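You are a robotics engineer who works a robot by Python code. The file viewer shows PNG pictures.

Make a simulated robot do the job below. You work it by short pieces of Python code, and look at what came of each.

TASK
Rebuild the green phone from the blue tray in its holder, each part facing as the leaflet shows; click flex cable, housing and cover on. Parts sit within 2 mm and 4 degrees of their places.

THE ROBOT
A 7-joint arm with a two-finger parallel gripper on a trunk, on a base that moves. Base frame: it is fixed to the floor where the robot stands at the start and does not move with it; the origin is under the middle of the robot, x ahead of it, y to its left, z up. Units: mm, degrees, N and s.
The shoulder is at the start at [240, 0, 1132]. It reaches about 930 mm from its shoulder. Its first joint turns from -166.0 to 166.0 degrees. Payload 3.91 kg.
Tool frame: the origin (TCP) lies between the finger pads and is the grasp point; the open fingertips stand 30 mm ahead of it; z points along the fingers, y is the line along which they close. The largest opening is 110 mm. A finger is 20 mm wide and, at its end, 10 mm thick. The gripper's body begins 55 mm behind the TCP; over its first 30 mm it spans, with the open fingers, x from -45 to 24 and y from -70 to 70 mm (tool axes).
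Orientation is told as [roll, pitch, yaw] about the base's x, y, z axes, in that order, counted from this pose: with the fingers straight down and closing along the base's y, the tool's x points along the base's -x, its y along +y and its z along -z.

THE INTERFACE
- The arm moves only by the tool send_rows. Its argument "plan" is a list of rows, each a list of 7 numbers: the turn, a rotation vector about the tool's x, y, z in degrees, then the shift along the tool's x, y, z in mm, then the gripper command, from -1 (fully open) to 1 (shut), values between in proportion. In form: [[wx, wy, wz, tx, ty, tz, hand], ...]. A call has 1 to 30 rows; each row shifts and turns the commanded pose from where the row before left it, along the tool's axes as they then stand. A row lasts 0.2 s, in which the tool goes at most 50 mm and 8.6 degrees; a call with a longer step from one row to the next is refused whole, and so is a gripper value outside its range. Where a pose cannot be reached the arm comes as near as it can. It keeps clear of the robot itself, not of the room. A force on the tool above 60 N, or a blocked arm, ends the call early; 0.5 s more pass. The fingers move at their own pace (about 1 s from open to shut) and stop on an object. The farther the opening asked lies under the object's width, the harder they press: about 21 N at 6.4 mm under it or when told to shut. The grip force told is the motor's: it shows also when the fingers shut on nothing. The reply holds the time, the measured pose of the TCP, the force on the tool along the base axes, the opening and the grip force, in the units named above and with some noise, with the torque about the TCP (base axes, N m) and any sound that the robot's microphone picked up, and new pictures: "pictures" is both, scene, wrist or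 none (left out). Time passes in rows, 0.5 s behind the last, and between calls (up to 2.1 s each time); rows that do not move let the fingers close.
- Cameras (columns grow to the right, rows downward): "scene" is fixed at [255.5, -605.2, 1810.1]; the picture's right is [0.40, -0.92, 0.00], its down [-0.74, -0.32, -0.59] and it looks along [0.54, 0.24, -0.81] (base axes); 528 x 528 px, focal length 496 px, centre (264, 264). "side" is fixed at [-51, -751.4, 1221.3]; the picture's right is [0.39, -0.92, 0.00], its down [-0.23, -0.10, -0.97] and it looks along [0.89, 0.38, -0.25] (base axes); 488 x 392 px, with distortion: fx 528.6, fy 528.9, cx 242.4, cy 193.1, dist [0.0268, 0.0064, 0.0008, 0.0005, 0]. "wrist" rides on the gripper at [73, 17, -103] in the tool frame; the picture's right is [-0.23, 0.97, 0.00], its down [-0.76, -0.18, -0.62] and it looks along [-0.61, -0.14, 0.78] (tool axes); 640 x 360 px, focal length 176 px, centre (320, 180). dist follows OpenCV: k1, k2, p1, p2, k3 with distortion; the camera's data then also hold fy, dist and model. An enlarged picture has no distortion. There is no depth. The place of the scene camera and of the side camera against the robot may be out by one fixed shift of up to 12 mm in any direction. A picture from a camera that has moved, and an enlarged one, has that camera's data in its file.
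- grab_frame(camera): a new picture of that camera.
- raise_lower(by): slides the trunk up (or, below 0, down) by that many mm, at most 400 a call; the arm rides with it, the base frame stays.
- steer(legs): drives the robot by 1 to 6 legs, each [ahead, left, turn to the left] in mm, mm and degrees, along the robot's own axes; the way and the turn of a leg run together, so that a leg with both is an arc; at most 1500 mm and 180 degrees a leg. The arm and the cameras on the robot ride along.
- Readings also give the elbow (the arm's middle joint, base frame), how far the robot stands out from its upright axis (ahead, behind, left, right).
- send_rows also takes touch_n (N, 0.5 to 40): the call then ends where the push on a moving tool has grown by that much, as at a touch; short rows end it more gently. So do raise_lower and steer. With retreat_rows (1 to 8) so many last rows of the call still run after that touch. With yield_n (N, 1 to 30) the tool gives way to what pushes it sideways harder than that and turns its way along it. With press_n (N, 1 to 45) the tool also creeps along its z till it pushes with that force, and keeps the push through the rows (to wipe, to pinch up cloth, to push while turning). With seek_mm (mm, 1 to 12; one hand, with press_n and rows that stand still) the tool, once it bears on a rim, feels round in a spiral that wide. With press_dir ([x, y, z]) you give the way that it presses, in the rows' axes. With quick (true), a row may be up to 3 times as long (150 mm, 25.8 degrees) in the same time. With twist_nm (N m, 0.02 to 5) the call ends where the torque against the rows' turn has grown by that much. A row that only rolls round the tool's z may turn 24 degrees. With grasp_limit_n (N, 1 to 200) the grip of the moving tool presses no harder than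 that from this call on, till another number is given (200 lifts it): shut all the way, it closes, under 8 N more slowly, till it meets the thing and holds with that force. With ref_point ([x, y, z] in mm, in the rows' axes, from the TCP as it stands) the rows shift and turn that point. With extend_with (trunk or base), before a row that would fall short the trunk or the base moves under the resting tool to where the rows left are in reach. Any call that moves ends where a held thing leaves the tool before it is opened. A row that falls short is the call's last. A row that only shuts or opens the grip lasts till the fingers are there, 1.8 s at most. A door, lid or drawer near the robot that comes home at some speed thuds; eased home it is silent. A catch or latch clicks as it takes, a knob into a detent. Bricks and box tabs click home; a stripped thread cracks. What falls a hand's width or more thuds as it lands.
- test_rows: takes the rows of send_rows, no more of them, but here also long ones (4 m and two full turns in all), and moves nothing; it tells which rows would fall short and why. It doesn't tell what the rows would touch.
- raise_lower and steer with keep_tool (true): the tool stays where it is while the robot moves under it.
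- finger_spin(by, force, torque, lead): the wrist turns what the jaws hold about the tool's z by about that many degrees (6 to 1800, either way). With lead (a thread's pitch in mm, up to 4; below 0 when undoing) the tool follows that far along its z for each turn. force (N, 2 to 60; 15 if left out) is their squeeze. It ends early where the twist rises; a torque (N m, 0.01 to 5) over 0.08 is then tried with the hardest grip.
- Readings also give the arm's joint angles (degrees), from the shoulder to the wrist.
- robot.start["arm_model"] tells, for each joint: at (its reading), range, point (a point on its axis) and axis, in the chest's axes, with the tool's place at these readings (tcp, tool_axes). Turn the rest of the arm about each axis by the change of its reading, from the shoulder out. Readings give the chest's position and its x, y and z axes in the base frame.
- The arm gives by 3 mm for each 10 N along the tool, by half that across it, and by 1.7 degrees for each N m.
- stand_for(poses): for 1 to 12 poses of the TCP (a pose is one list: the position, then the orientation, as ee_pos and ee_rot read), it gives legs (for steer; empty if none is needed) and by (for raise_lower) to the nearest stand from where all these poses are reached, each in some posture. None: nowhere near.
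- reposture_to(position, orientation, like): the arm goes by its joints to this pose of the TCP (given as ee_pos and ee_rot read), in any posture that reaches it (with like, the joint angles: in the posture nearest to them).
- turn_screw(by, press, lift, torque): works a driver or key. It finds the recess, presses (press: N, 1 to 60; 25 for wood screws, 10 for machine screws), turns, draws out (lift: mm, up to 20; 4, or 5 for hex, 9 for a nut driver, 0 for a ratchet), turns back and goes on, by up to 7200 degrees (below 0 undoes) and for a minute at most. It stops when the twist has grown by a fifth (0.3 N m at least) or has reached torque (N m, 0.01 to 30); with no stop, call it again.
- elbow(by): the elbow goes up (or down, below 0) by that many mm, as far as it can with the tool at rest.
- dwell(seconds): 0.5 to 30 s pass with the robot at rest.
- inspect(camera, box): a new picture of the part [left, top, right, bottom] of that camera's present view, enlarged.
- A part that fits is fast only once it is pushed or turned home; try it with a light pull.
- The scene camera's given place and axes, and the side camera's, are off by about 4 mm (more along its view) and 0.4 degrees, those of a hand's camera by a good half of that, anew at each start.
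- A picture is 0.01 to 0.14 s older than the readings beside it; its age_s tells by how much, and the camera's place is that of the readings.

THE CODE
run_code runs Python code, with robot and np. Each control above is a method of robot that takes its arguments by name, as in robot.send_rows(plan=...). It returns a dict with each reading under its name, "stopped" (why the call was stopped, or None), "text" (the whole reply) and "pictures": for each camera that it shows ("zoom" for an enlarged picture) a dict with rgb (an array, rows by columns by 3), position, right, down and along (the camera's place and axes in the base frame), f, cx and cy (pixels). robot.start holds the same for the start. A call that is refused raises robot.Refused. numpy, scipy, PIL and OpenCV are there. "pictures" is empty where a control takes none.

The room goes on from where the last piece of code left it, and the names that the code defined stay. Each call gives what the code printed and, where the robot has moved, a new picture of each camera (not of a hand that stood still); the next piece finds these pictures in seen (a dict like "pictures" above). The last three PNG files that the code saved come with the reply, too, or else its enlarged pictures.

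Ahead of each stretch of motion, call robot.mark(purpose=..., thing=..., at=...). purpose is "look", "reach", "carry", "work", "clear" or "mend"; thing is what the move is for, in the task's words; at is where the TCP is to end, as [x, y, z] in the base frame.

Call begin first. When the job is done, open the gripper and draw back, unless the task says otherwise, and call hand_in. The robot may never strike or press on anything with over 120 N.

Request:
begin()

```text
The code runs in /workdir/runs/start0.
time: 0.0
ee_pos: [358.7, -398.8, 1124.8]
ee_rot: [0.0, 0.0, -0.1]
ft_force: [0.4, -0.8, 1.5]
wrist_torque: [0.01, 0.01, -0.02]
opening: 109.9
gripper_force: 0.1
joint angles: [8.8, 123.8, 80.0, 111.9, 55.2, 85.8, 57.6]
elbow: [526.3, -77.4, 1338.2]
trunk travel left (down, up): [-647.0, 36.0]
robot x, y, heading: [1.5, 0.4, 0.0]
stands out: [606.0, 340.0, 340.0, 469.0]
chest position: [140.2, -0.4, 1131.2]
chest axes: [[1.0, 0.0, 0.0], [0.0, 1.0, 0.0], [0.0, 0.0, 1.0]]
at 0 s; pictures: scene, wrist, side
```

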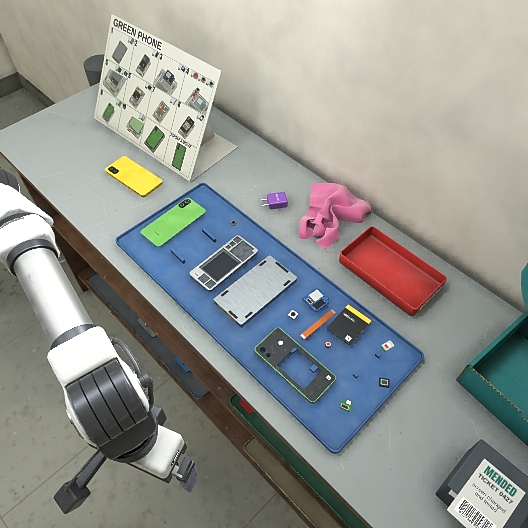

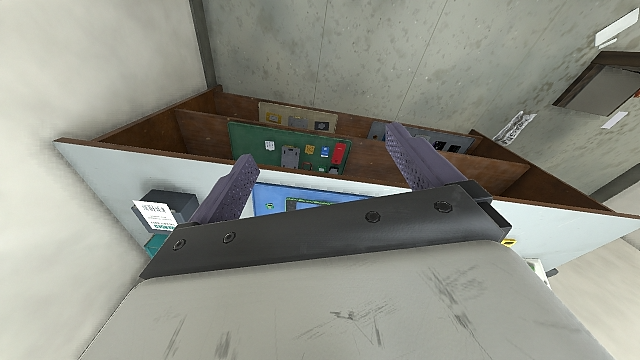

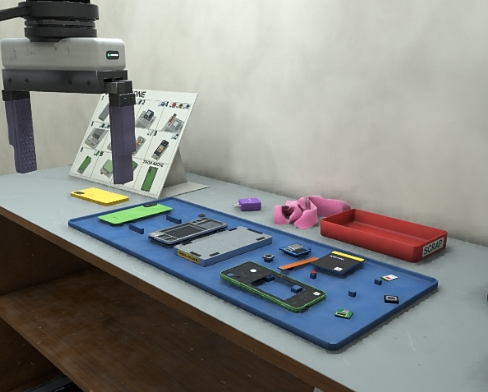

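```python
from PIL import Image
import cv2
print(robot.start.keys())
for k,v in robot.start.items():
    if k not in('pictures','text'): print(k,v)
for k,v in robot.start['pictures'].items():
    print(k,{a:b for a,b in v.items() if a!='rgb'})
def zoom(cam,box,name=None):
    r=robot.inspect(camera=cam,box=box)
    p=r['pictures']['zoom']
    if name: Image.fromarray(p['rgb']).save(name)
    return p
z=zoom('scene',[85,5,235,185],'leaf.png')
print({a:b for a,b in z.items() if a!='rgb'}, z['rgb'].shape)
```

```text
dict_keys(['stopped', 'text', 'time', 'ee_pos', 'ee_rot', 'ft_force', 'wrist_torque', 'opening', 'gripper_force', 'joint angles', 'elbow', 'trunk travel left (down, up)', 'robot x, y, heading', 'stands out', 'chest position', 'chest axes', 'pictures', 'arm_model'])
stopped None
time 0.0
ee_pos [358.7, -398.8, 1124.8]
ee_rot [0.0, 0.0, -0.1]
ft_force [0.4, -0.8, 1.5]
wrist_torque [0.01, 0.01, -0.02]
opening 109.9
gripper_force 0.1
joint angles [8.8, 123.8, 80.0, 111.9, 55.2, 85.8, 57.6]
elbow [526.3, -77.4, 1338.2]
trunk travel left (down, up) [-647.0, 36.0]
robot x, y, heading [1.5, 0.4, 0.0]
stands out [606.0, 340.0, 340.0, 469.0]
chest position [140.2, -0.4, 1131.2]
chest axes [[1.0, 0.0, 0.0], [0.0, 1.0, 0.0], [0.0, 0.0, 1.0]]
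arm_model {'at': [8.78, 123.76, 79.99, 111.86, 55.18, 85.82, 57.63], 'range': [[-164.0, 164.0], [-66.0, 124.0], [-147.0, 147.0], [2.0, 147.0], [-164.0, 164.0], [-115.0, 115.0], [-172.0, 172.0]], 'point': [[100.0, 0.0, 100.0], [100.0, 0.0, 0.0], [188.7, -13.7, 60.0], [387.1, -79.5, 205.2], [349.3, -193.3, 216.9], [218.5, -399.5, 199.1], [218.5, -399.5, 129.1]], 'axis': [[0.0, 0.0, -1.0], [-0.1526, -0.9883, 0.0], [0.8216, -0.1269, 0.5557], [0.5143, -0.2554, -0.8187], [-0.534, -0.8423, -0.0727], [0.8446, -0.5355, 0.0], [0.0, -0.0001, -1.0]], 'slides': [False, False, False, False, False, False, False], 'tcp': [218.5, -399.5, -5.9], 'tool_axes': [[-1.0, 0.0, 0.0], [0.0, 1.0, -0.0001], [0.0, -0.0001, -1.0]]}
scene {'position': array([ 255.5, -605.2, 1810.1]), 'right': array([ 0.3986, -0.9171,  0.    ]), 'down': array([-0.7393, -0.3213, -0.5917]), 'along': array([ 0.5427,  0.2358, -0.8061]), 'f': 495.5, 'cx': 264.0, 'cy': 264.0, 'age_s': 0.02}
wrist {'position': array([ 285.4, -381.3, 1228.9]), 'right': array([ 2.274e-01,  9.738e-01, -8.000e-04]), 'down': array([ 0.7611, -0.1772,  0.6239]), 'along': array([ 0.6074, -0.1425, -0.7815]), 'f': 175.6, 'cx': 320.0, 'cy': 180.0, 'age_s': 0.04}
side {'position': array([ -51. , -751.4, 1221.3]), 'right': array([ 0.3942, -0.919 ,  0.    ]), 'down': array([-0.2305, -0.0989, -0.968 ]), 'along': array([ 0.8897,  0.3816, -0.2508]), 'f': 528.6, 'cx': 242.4, 'cy': 193.1, 'fy': 528.9, 'dist': array([0.0268, 0.0064, 0.0008, 0.0005, 0.    ]), 'model': 'radial', 'age_s': 0.024}
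{'position': array([ 255.5, -605.2, 1810.1]), 'right': array([ 0.3986, -0.9171,  0.    ]), 'down': array([-0.7393, -0.3213, -0.5917]), 'along': array([ 0.5427,  0.2358, -0.8061]), 'f': 1453.4, 'cx': 569.1, 'cy': 759.7, 'age_s': 0.02} (528, 528, 3)
at 0 s; pictures: leaf.png
```

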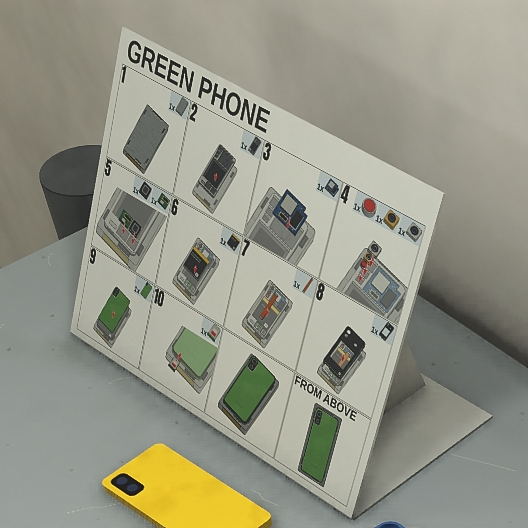

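```python
z=zoom('scene',[100,25,188,113],'l1.png')
z=zoom('scene',[140,45,228,133],'l2.png')
z=zoom('scene',[90,60,178,148],'l3.png')
```

```text
at 0 s; pictures: l1.png, l2.png, l3.png
```

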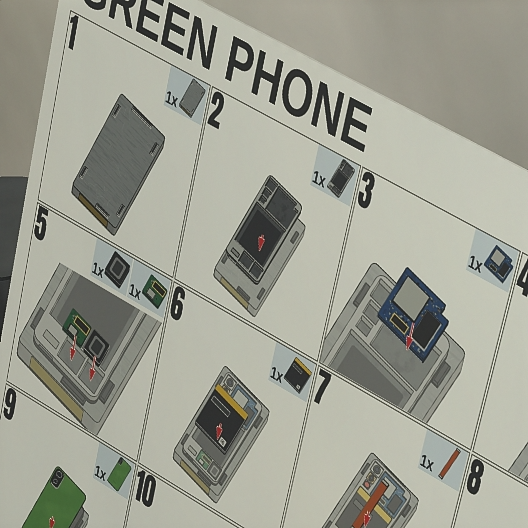

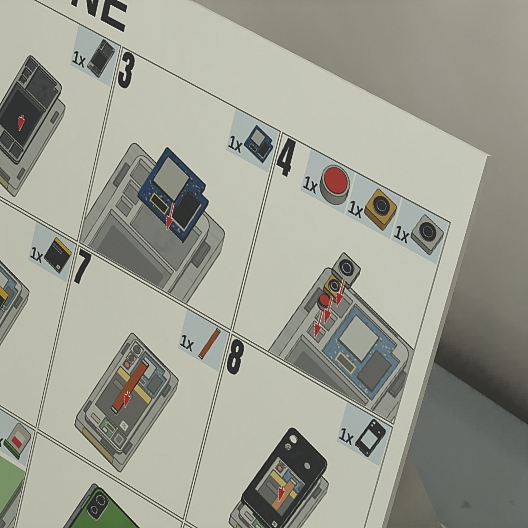

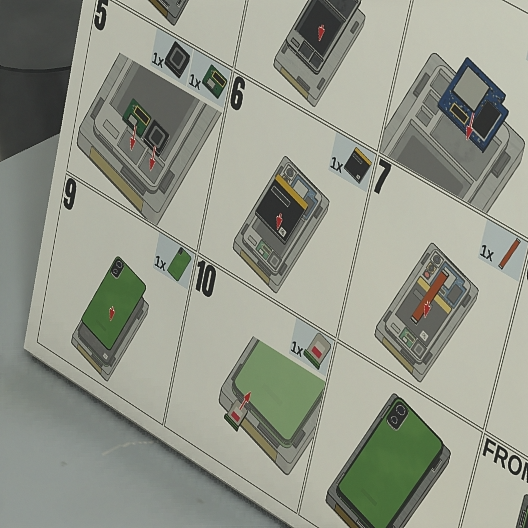

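```python
z=zoom('scene',[130,175,280,325],'t1.png')
z=zoom('scene',[240,270,420,450],'t2.png')
z=zoom('side',[60,170,450,360],'t3.png')
print(z['rgb'].shape)
```

```text
(392, 488, 3)
at 0 s; pictures: t1.png, t2.png, t3.png
```

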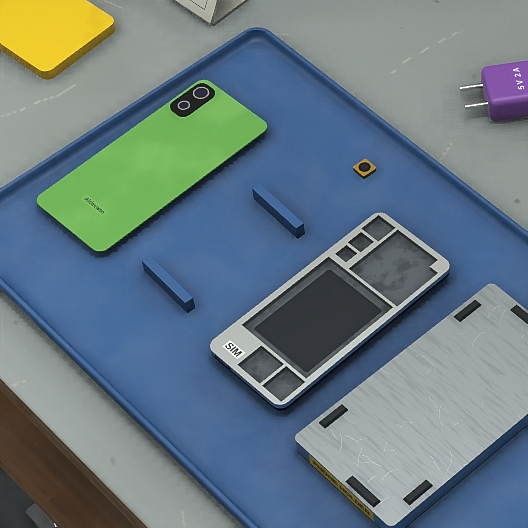

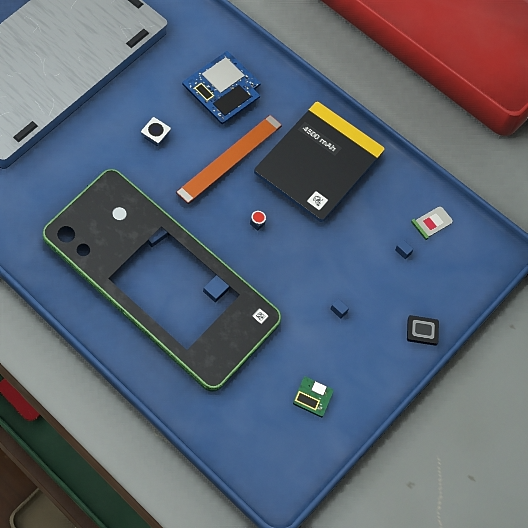

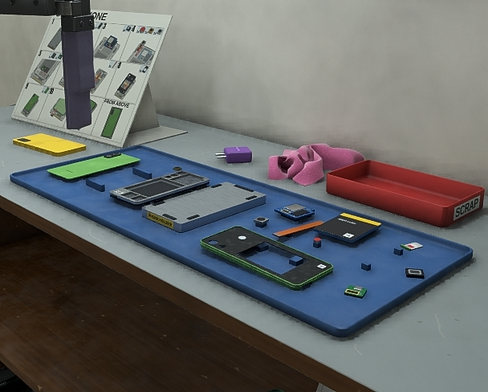

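```python
def camdict(p): return {a:(np.array(b,float) if isinstance(b,(list,np.ndarray)) else b) for a,b in p.items() if a!='rgb'}
def proj(c,P):
    P=np.asarray(P,float); d=P-c['position']
    z=d@c['along']
    return np.stack([c['cx']+c['f']*(d@c['right'])/z, c['cy']+c.get('fy',c['f'])*(d@c['down'])/z],-1)
def ray(c,u,v):
    d=c['along']+c['right']*(u-c['cx'])/c['f']+c['down']*(v-c['cy'])/c.get('fy',c['f'])
    return d/np.linalg.norm(d)
def onz(c,u,v,z):
    d=ray(c,u,v); return c['position']+d*(z-c['position'][2])/d[2]
def tri(obs):
    A=np.zeros((3,3));b=np.zeros(3)
    for c,u,v in obs:
        d=ray(c,u,v);M=np.eye(3)-np.outer(d,d);A+=M;b+=M@c['position']
    P=np.linalg.solve(A,b)
    res=[np.linalg.norm(np.cross(P-c['position'],ray(c,u,v))) for c,u,v in obs]
    return P,res
for cam,box in (('scene',[176,176,264,264]),('scene',[264,264,352,352]),('side',[160,192,240,256]),('side',[160,192,241,257]),('side',[160,192,160+488/6,192+392/6]),('wrist',[160,90,480,270])):
    p=zoom(cam,box); print(cam,box,p['rgb'].shape,{a:b for a,b in p.items() if a in('f','cx','cy','fy')})
```

```text
scene [176, 176, 264, 264] (528, 528, 3) {'f': 2972.8, 'cx': 528.0, 'cy': 528.0}
scene [264, 264, 352, 352] (528, 528, 3) {'f': 2972.8, 'cx': 0.0, 'cy': 0.0}
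side [160, 192, 240, 256] (392, 488, 3) {'f': 3226.3, 'cx': 502.4, 'cy': 7.5}
side [160, 192, 241, 257] (392, 488, 3) {'f': 3187.1, 'cx': 496.3, 'cy': 6.9}
side [160, 192, 241.33333333333331, 257.3333333333333] (392, 488, 3) {'f': 3171.8, 'cx': 494.1, 'cy': 6.8}
wrist [160, 90, 480, 270] (360, 640, 3) {'f': 351.1, 'cx': 320.0, 'cy': 180.0}
at 0 s; pictures: 012_zoom.png, 013_zoom.png, 014_zoom.png
```

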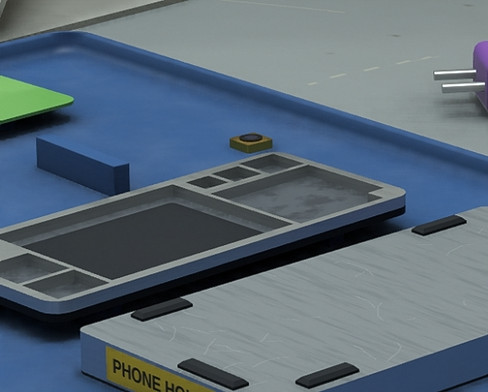

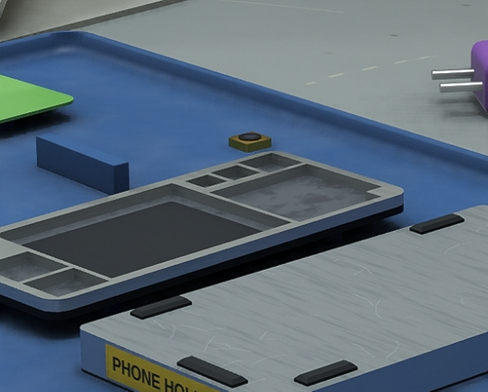

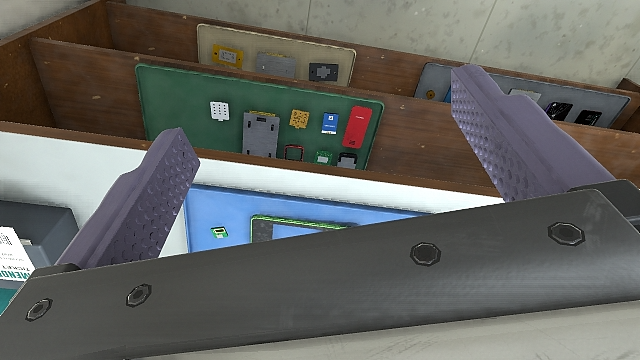

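```python
import os,glob,pickle
C0={k:camdict(v) for k,v in robot.start['pictures'].items()}
def mosaic(cam,box,n=1,S=6):
    W,H={'scene':(528,528),'side':(488,392),'wrist':(640,360)}[cam]
    tw,th=W/S,H/S
    l,t,r,b=box
    nx=max(1,int(np.ceil((r-l-tw)/(tw-4)))+1); ny=max(1,int(np.ceil((b-t-th)/(th-4)))+1)
    xs=np.linspace(l,r-tw,nx) if nx>1 else [min(max(0,(l+r-tw)/2),W-tw)]
    ys=np.linspace(t,b-th,ny) if ny>1 else [min(max(0,(t+b-th)/2),H-th)]
    c0=C0[cam]; F=c0['f']*S
    ow,oh=int((r-l)*S),int((b-t)*S)
    cx,cy=(c0['cx']-l)*S,(c0['cy']-t)*S
    acc=np.zeros((oh,ow,3),np.float32);wt=np.zeros((oh,ow),np.float32)
    ps=[]
    for y in ys:
        for x in xs:
            for k in range(n):
                p=robot.inspect(camera=cam,box=[float(x),float(y),float(x+tw),float(y+th)])['pictures']['zoom']
                ps.append(camdict(p))
                s=F/p['f']
                M=np.array([[s,0,cx-0.5-s*(p['cx']-0.5)],[0,s,cy-0.5-s*(p['cy']-0.5)]])
                h,w=p['rgb'].shape[:2]
                ww=np.minimum.outer(np.minimum(np.arange(h),np.arange(h)[::-1]),np.minimum(np.arange(w),np.arange(w)[::-1])).astype(np.float32)
                ww=np.clip((ww-1)/10,1e-4,1)
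                wi=cv2.warpAffine(ww,M,(ow,oh))
                im=cv2.warpAffine(p['rgb'].astype(np.float32),M,(ow,oh),flags=cv2.INTER_CUBIC,borderMode=cv2.BORDER_REPLICATE)
                acc+=im*wi[...,None];wt+=wi
    img=np.clip(acc/np.maximum(wt,1e-9)[...,None],0,255).astype(np.uint8)
    c={k:np.mean([q[k] for q in ps],0) for k in('position','right','down','along')}
    c.update(f=F,cx=cx,cy=cy,rgb=img)
    return c
import time
t=time.time()
MS=mosaic('scene',[110,175,430,460],n=2)
MD=mosaic('side',[60,185,445,355],n=2)
ML=mosaic('scene',[88,8,228,186],n=4)
ML2=mosaic('side',[65,85,205,205],n=4)
print(time.time()-t)
os.makedirs('keep',exist_ok=True)
pickle.dump((MS,MD,ML,ML2),open('keep/m0.pkl','wb'))
Image.fromarray(ML['rgb']).save('ml.png')
Image.fromarray(MS['rgb']).save('ms.png');Image.fromarray(MD['rgb']).save('md.png')
```

```text
50.94484758377075
at 0 s; pictures: ml.png, ms.png
```

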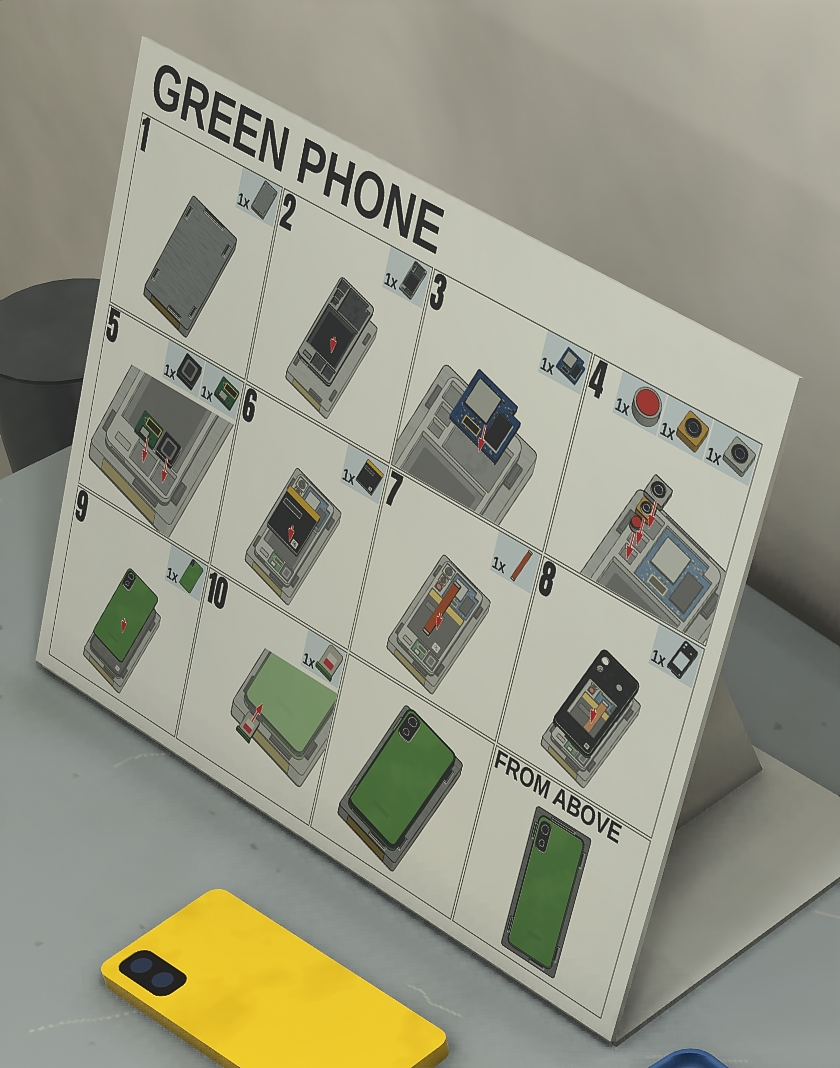

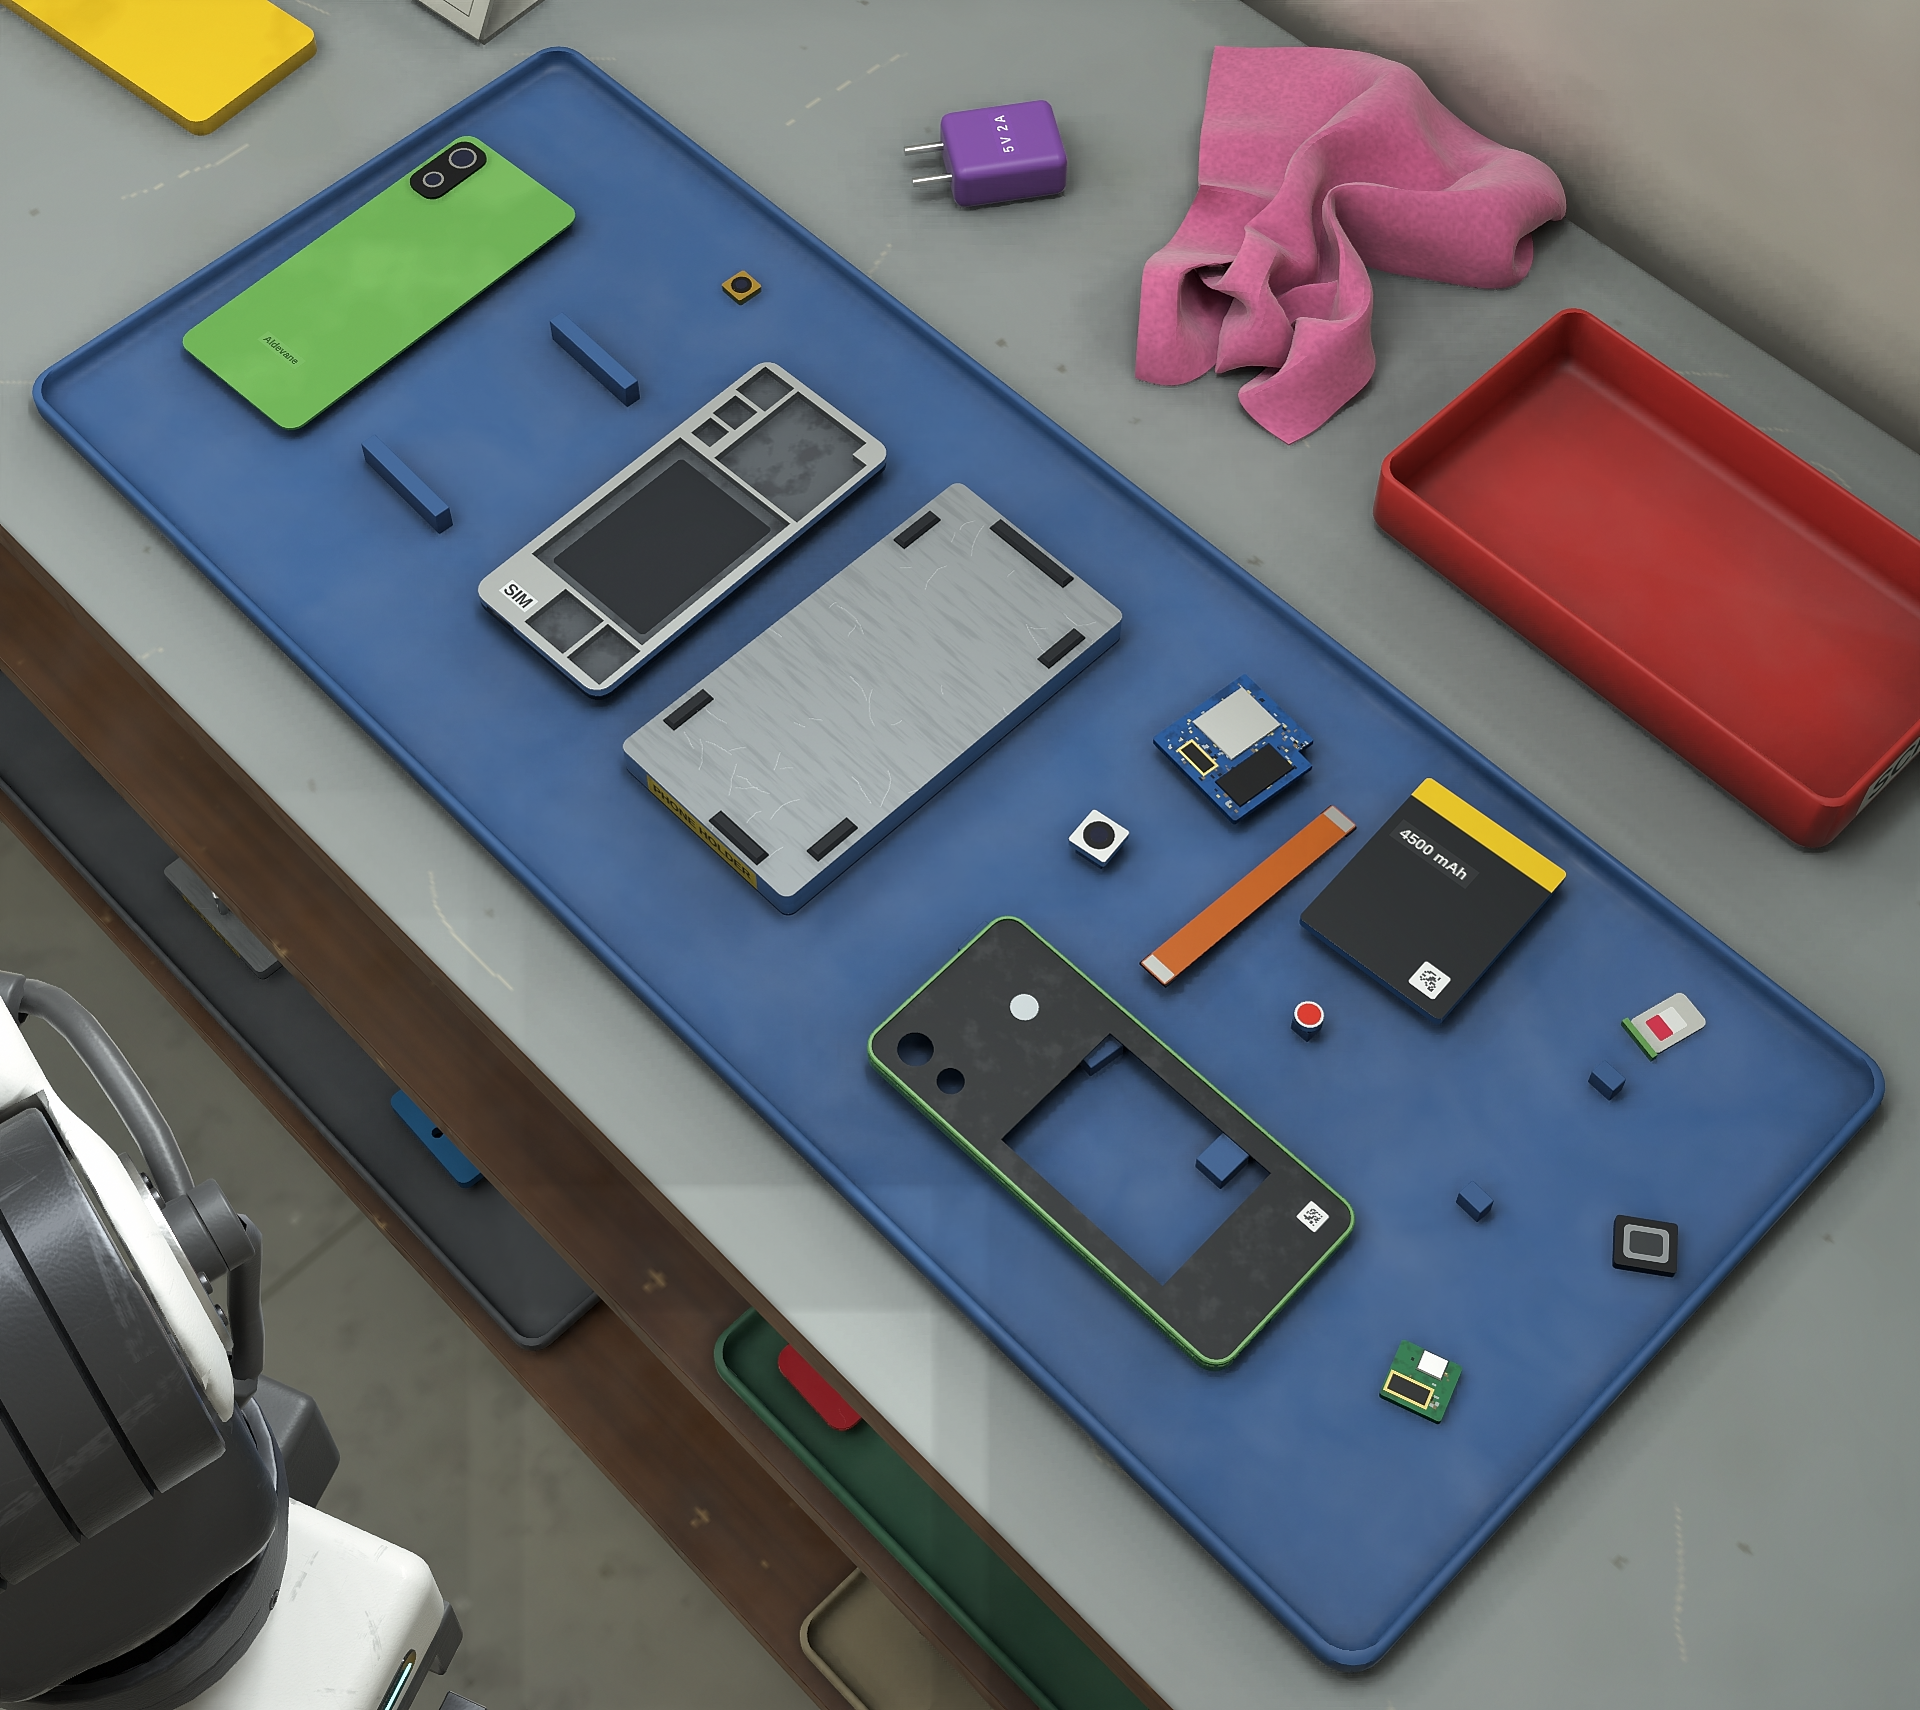

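```python
src=np.float32([[142,37],[801,377],[613,1044],[36,660]])
W,H=2800,2300
Hm=cv2.getPerspectiveTransform(src,np.float32([[0,0],[W,0],[W,H],[0,H]]))
LF=cv2.warpPerspective(ML['rgb'],Hm,(W,H),flags=cv2.INTER_LANCZOS4)
Image.fromarray(LF[230:950,1380:2760]).save('a.png')
Image.fromarray(LF[880:1600,40:1420]).save('b.png')
Image.fromarray(LF[880:1600,1380:2760]).save('c.png')
```

```text
at 0 s; pictures: a.png, b.png, c.png
```

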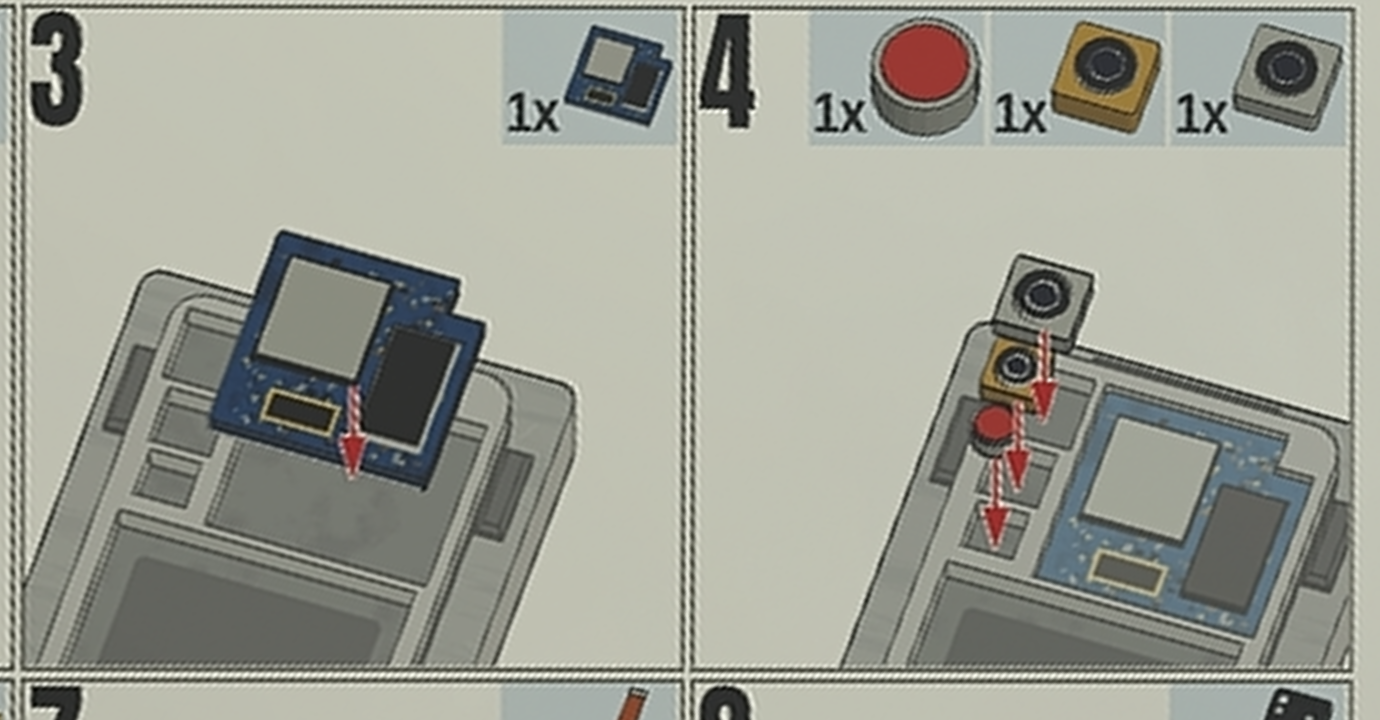

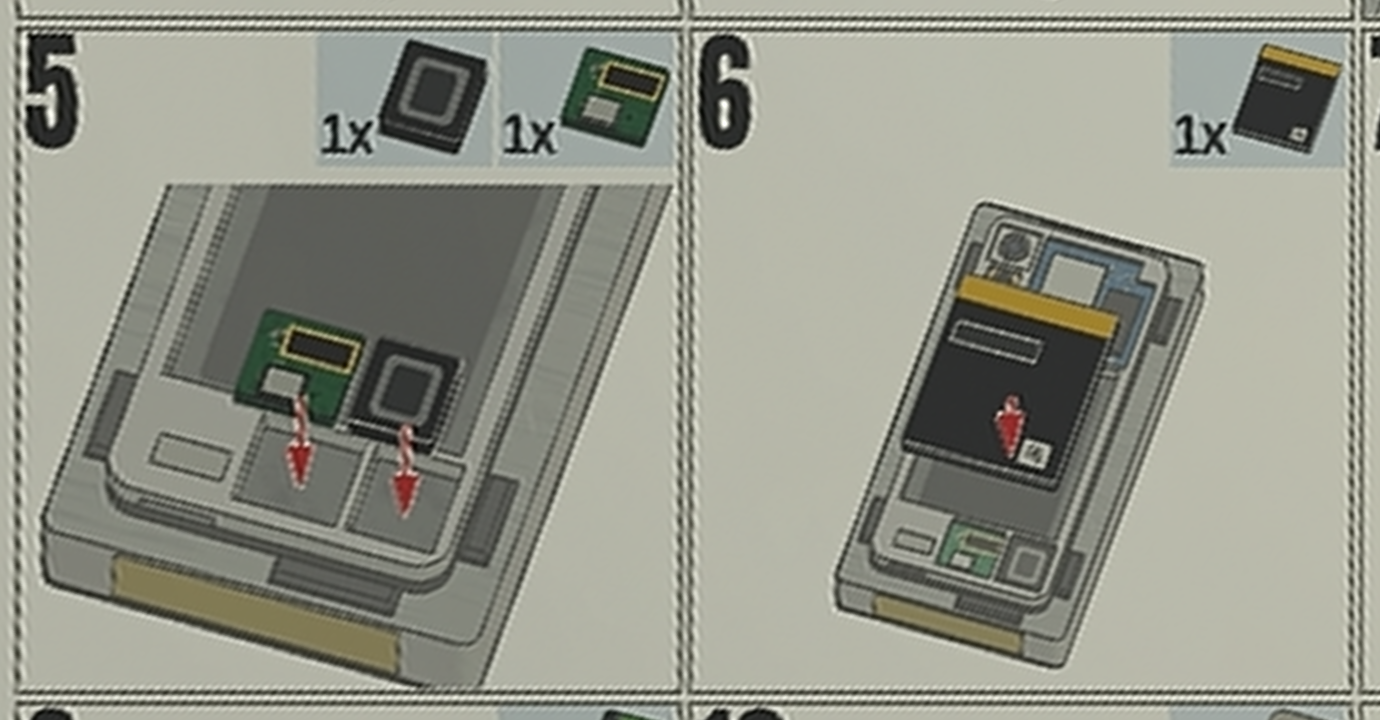

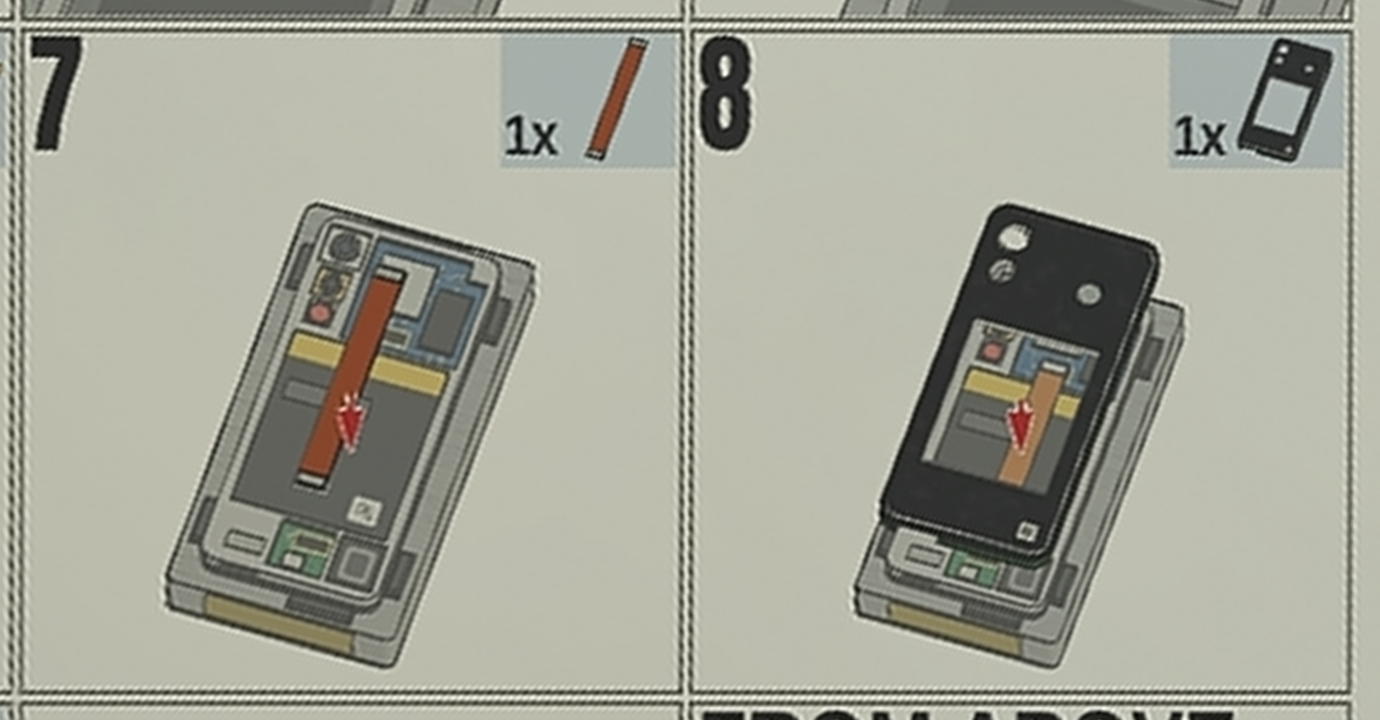

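View /workdir/runs/start0/md.png

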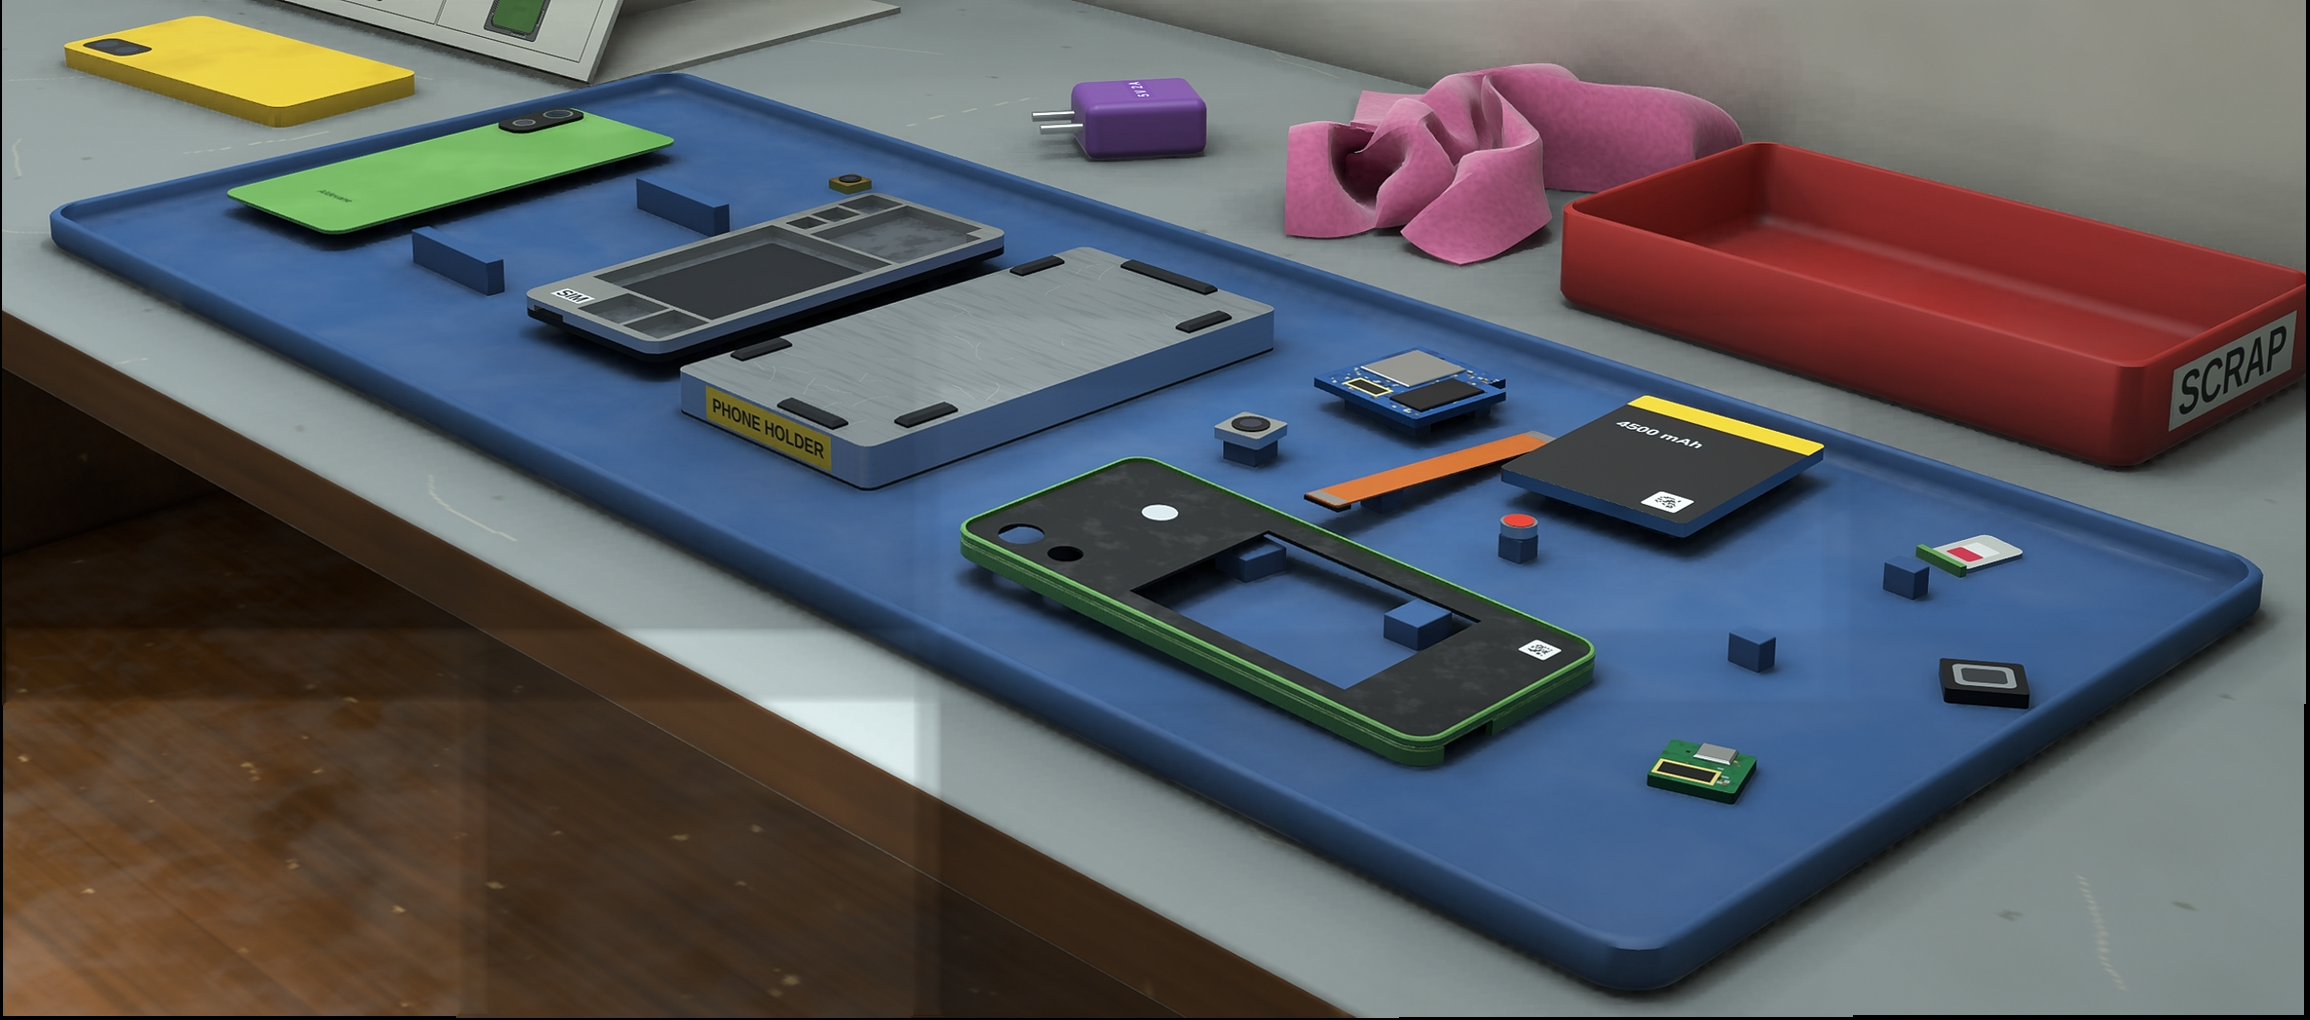

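```python
Image.fromarray(LF[230:950,40:1420]).save('a.png')
Image.fromarray(LF[1540:2280,40:1420]).save('b.png')
Image.fromarray(LF[1540:2280,1380:2760]).save('c.png')
```

```text
at 0 s; pictures: a.png, b.png, c.png
```

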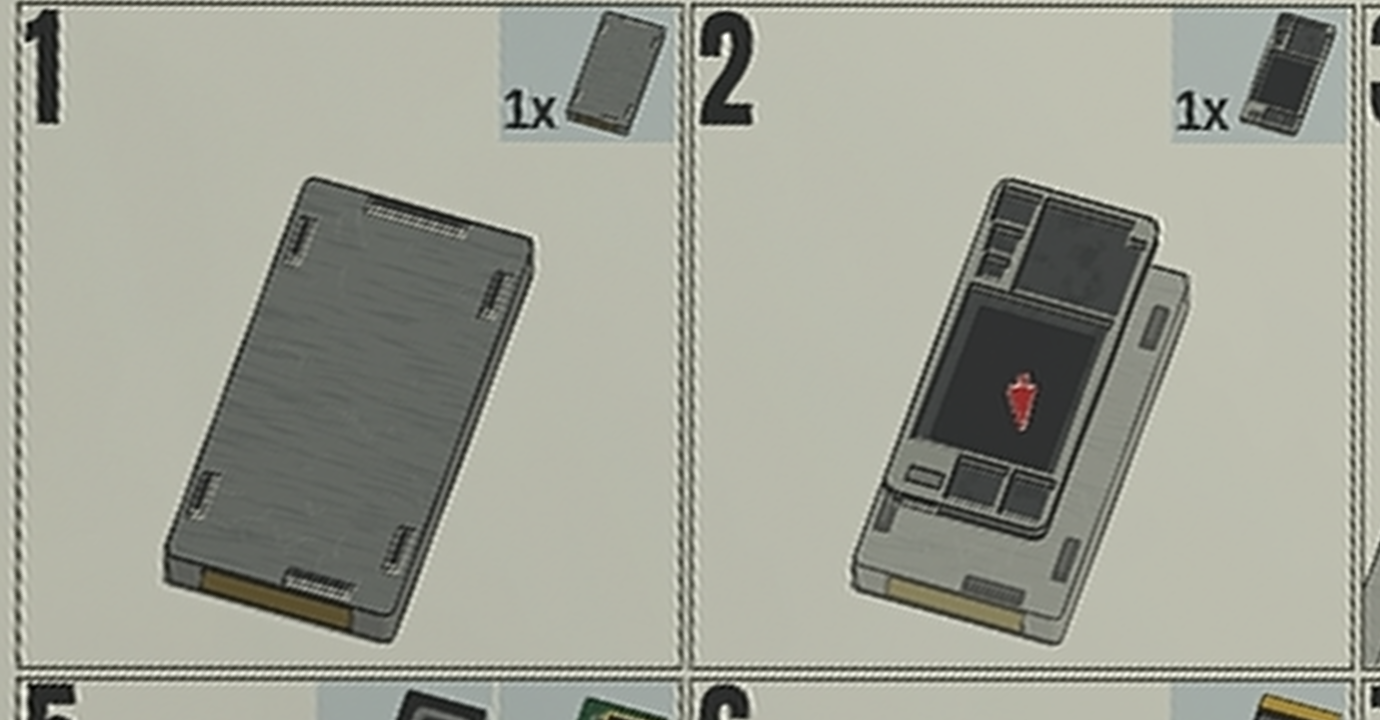

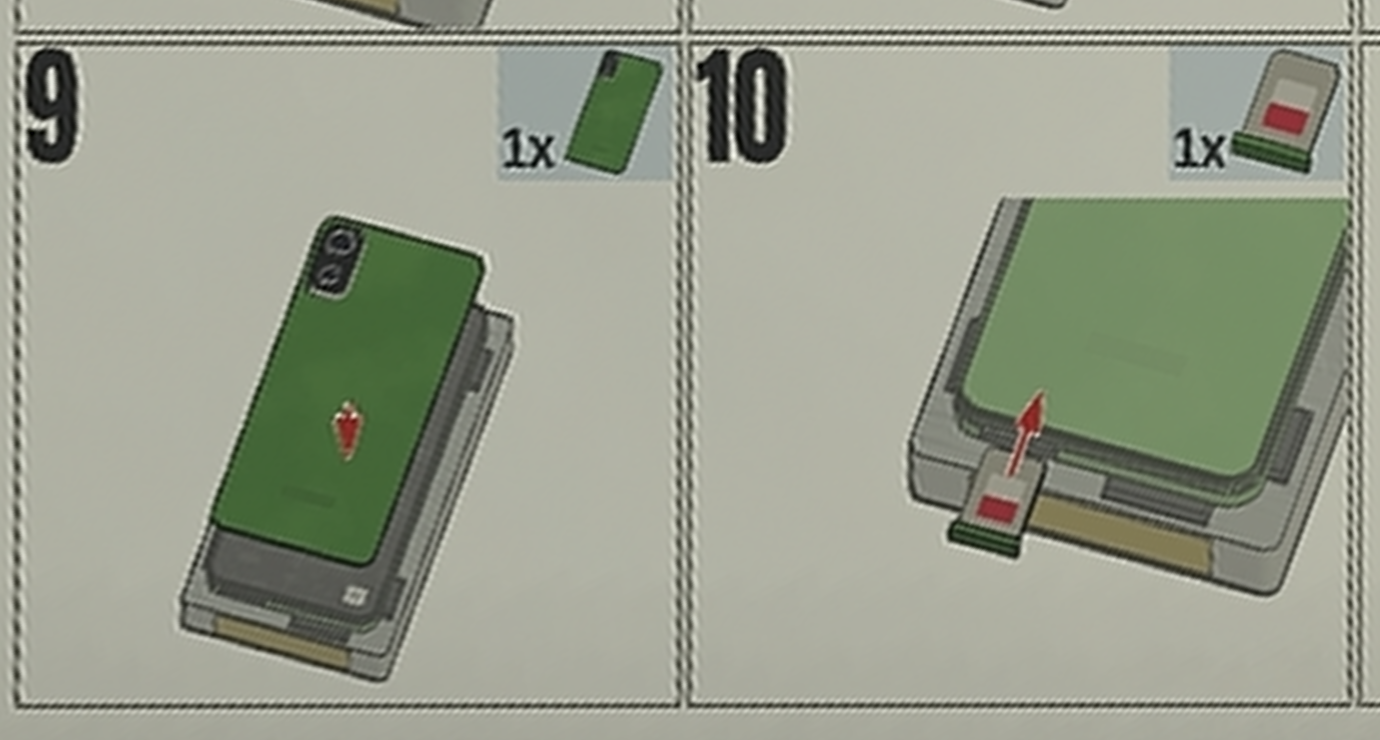

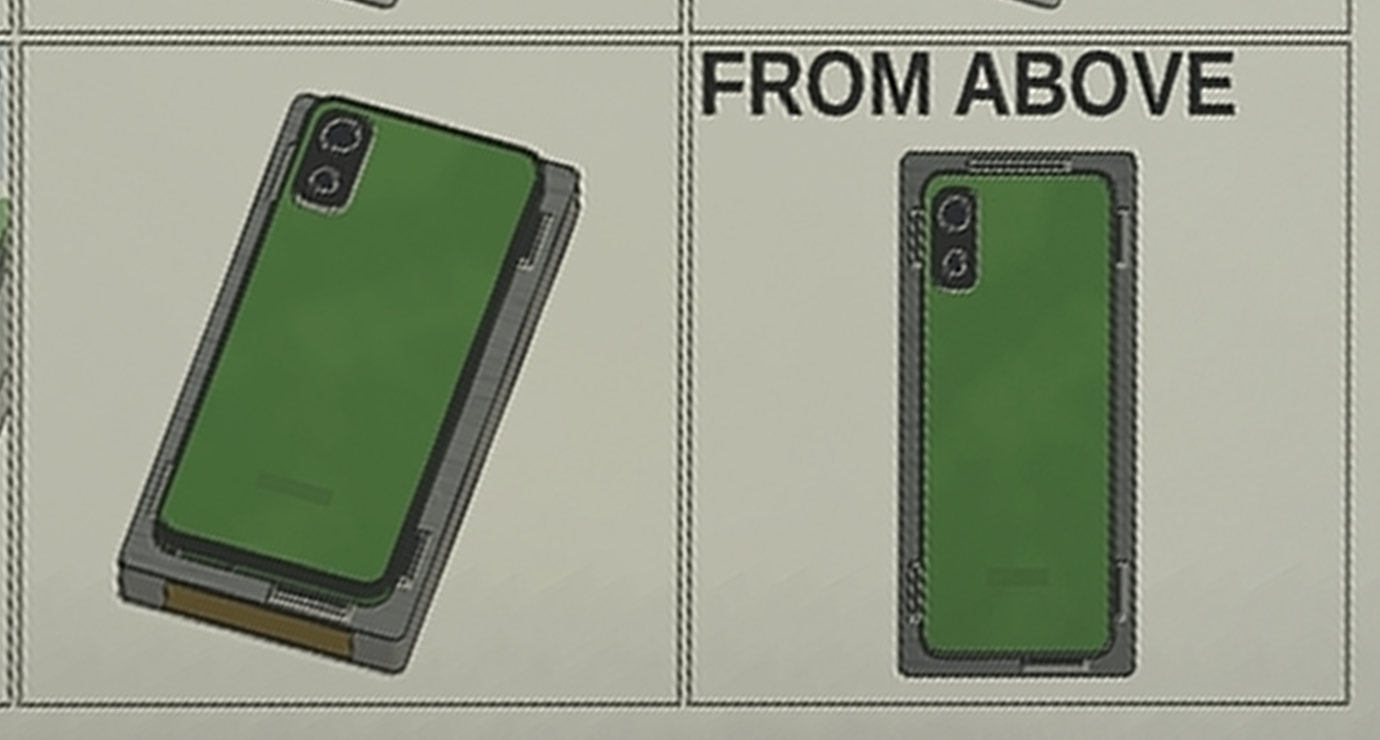

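```python
pts={'hdot':((1024.5,1007),(1160,513)),'red':((1309,1014.5),(1519,521)),'bqr':((1430,980),(1667.5,502.5)),'hqr':((1313,1216.5),(1540,650)),
'spk':((1646.5,1244),(1984.5,676)),'gold':((742,284.5),(850.5,178.5)),'cl1':((463,158.5),(560.5,114.5)),'cl2':((433.5,179),(524,122.5)),'sim':((518.5,597),(573,297)),'silver':((1099.5,835),(1251.5,423.5)),
'usb':((1409,1390.5),(1686.5,772.5)),'mbcon':((1198,758),(1366.5,386.5)),'simred':((1659.5,1028),(1964.5,554.5))}
for k,(a,b) in pts.items():
    P,res=tri([(MS,*a),(MD,*b)]); print(k,P.round(1),np.round(res,2))
r=robot.grab_frame(camera='wrist'); print({k:v for k,v in r.items() if k!='pictures'})
for i in range(5):
    p=robot.inspect(camera='wrist',box=[0,0,320,180]); print(p['pictures']['zoom']['position'],p['pictures']['zoom']['along'],[k for k in p])
```

```text
hdot [ 710.6 -445.2  875.4] [0.53 0.53]
red [ 748.5 -537.2  873.7] [0.43 0.43]
bqr [ 778.4 -571.8  873.4] [0.41 0.41]
hqr [ 679.9 -562.6  869.2] [0.68 0.68]
spk [ 716.9 -668.2  865.7] [0.58 0.58]
gold [ 976.8 -209.1  870. ] [0.24 0.24]
cl1 [988.4 -72.  877.2] [0.84 0.84]
cl2 [972.5 -65.8 877.3] [0.3 0.3]
sim [ 792.5 -202.7  879.8] [0.13 0.13]
silver [ 786.1 -443.8  874.7] [0.31 0.31]
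usb [ 637.3 -610.6  865. ] [0.84 0.84]
mbcon [ 831.8 -464.9  873.8] [0.45 0.45]
simred [ 798.1 -651.4  863.4] [0.41 0.41]
{'stopped': None, 'text': 'taken', 'taken': ''}
[ 285.4 -381.3 1228.9] [ 0.6074 -0.1425 -0.7815] ['stopped', 'text', '2.00 times; it has an f, cx and cy of its own', 'pictures']
[ 285.4 -381.3 1228.9] [ 0.6074 -0.1425 -0.7815] ['stopped', 'text', '2.00 times; it has an f, cx and cy of its own', 'pictures']
[ 285.4 -381.3 1228.9] [ 0.6074 -0.1425 -0.7815] ['stopped', 'text', '2.00 times; it has an f, cx and cy of its own', 'pictures']
[ 285.4 -381.3 1228.9] [ 0.6074 -0.1425 -0.7815] ['stopped', 'text', '2.00 times; it has an f, cx and cy of its own', 'pictures']
[ 285.4 -381.3 1228.9] [ 0.6074 -0.1425 -0.7815] ['stopped', 'text', '2.00 times; it has an f, cx and cy of its own', 'pictures']
at 0 s; pictures: 120_zoom.png, 121_zoom.png, 122_zoom.png
```

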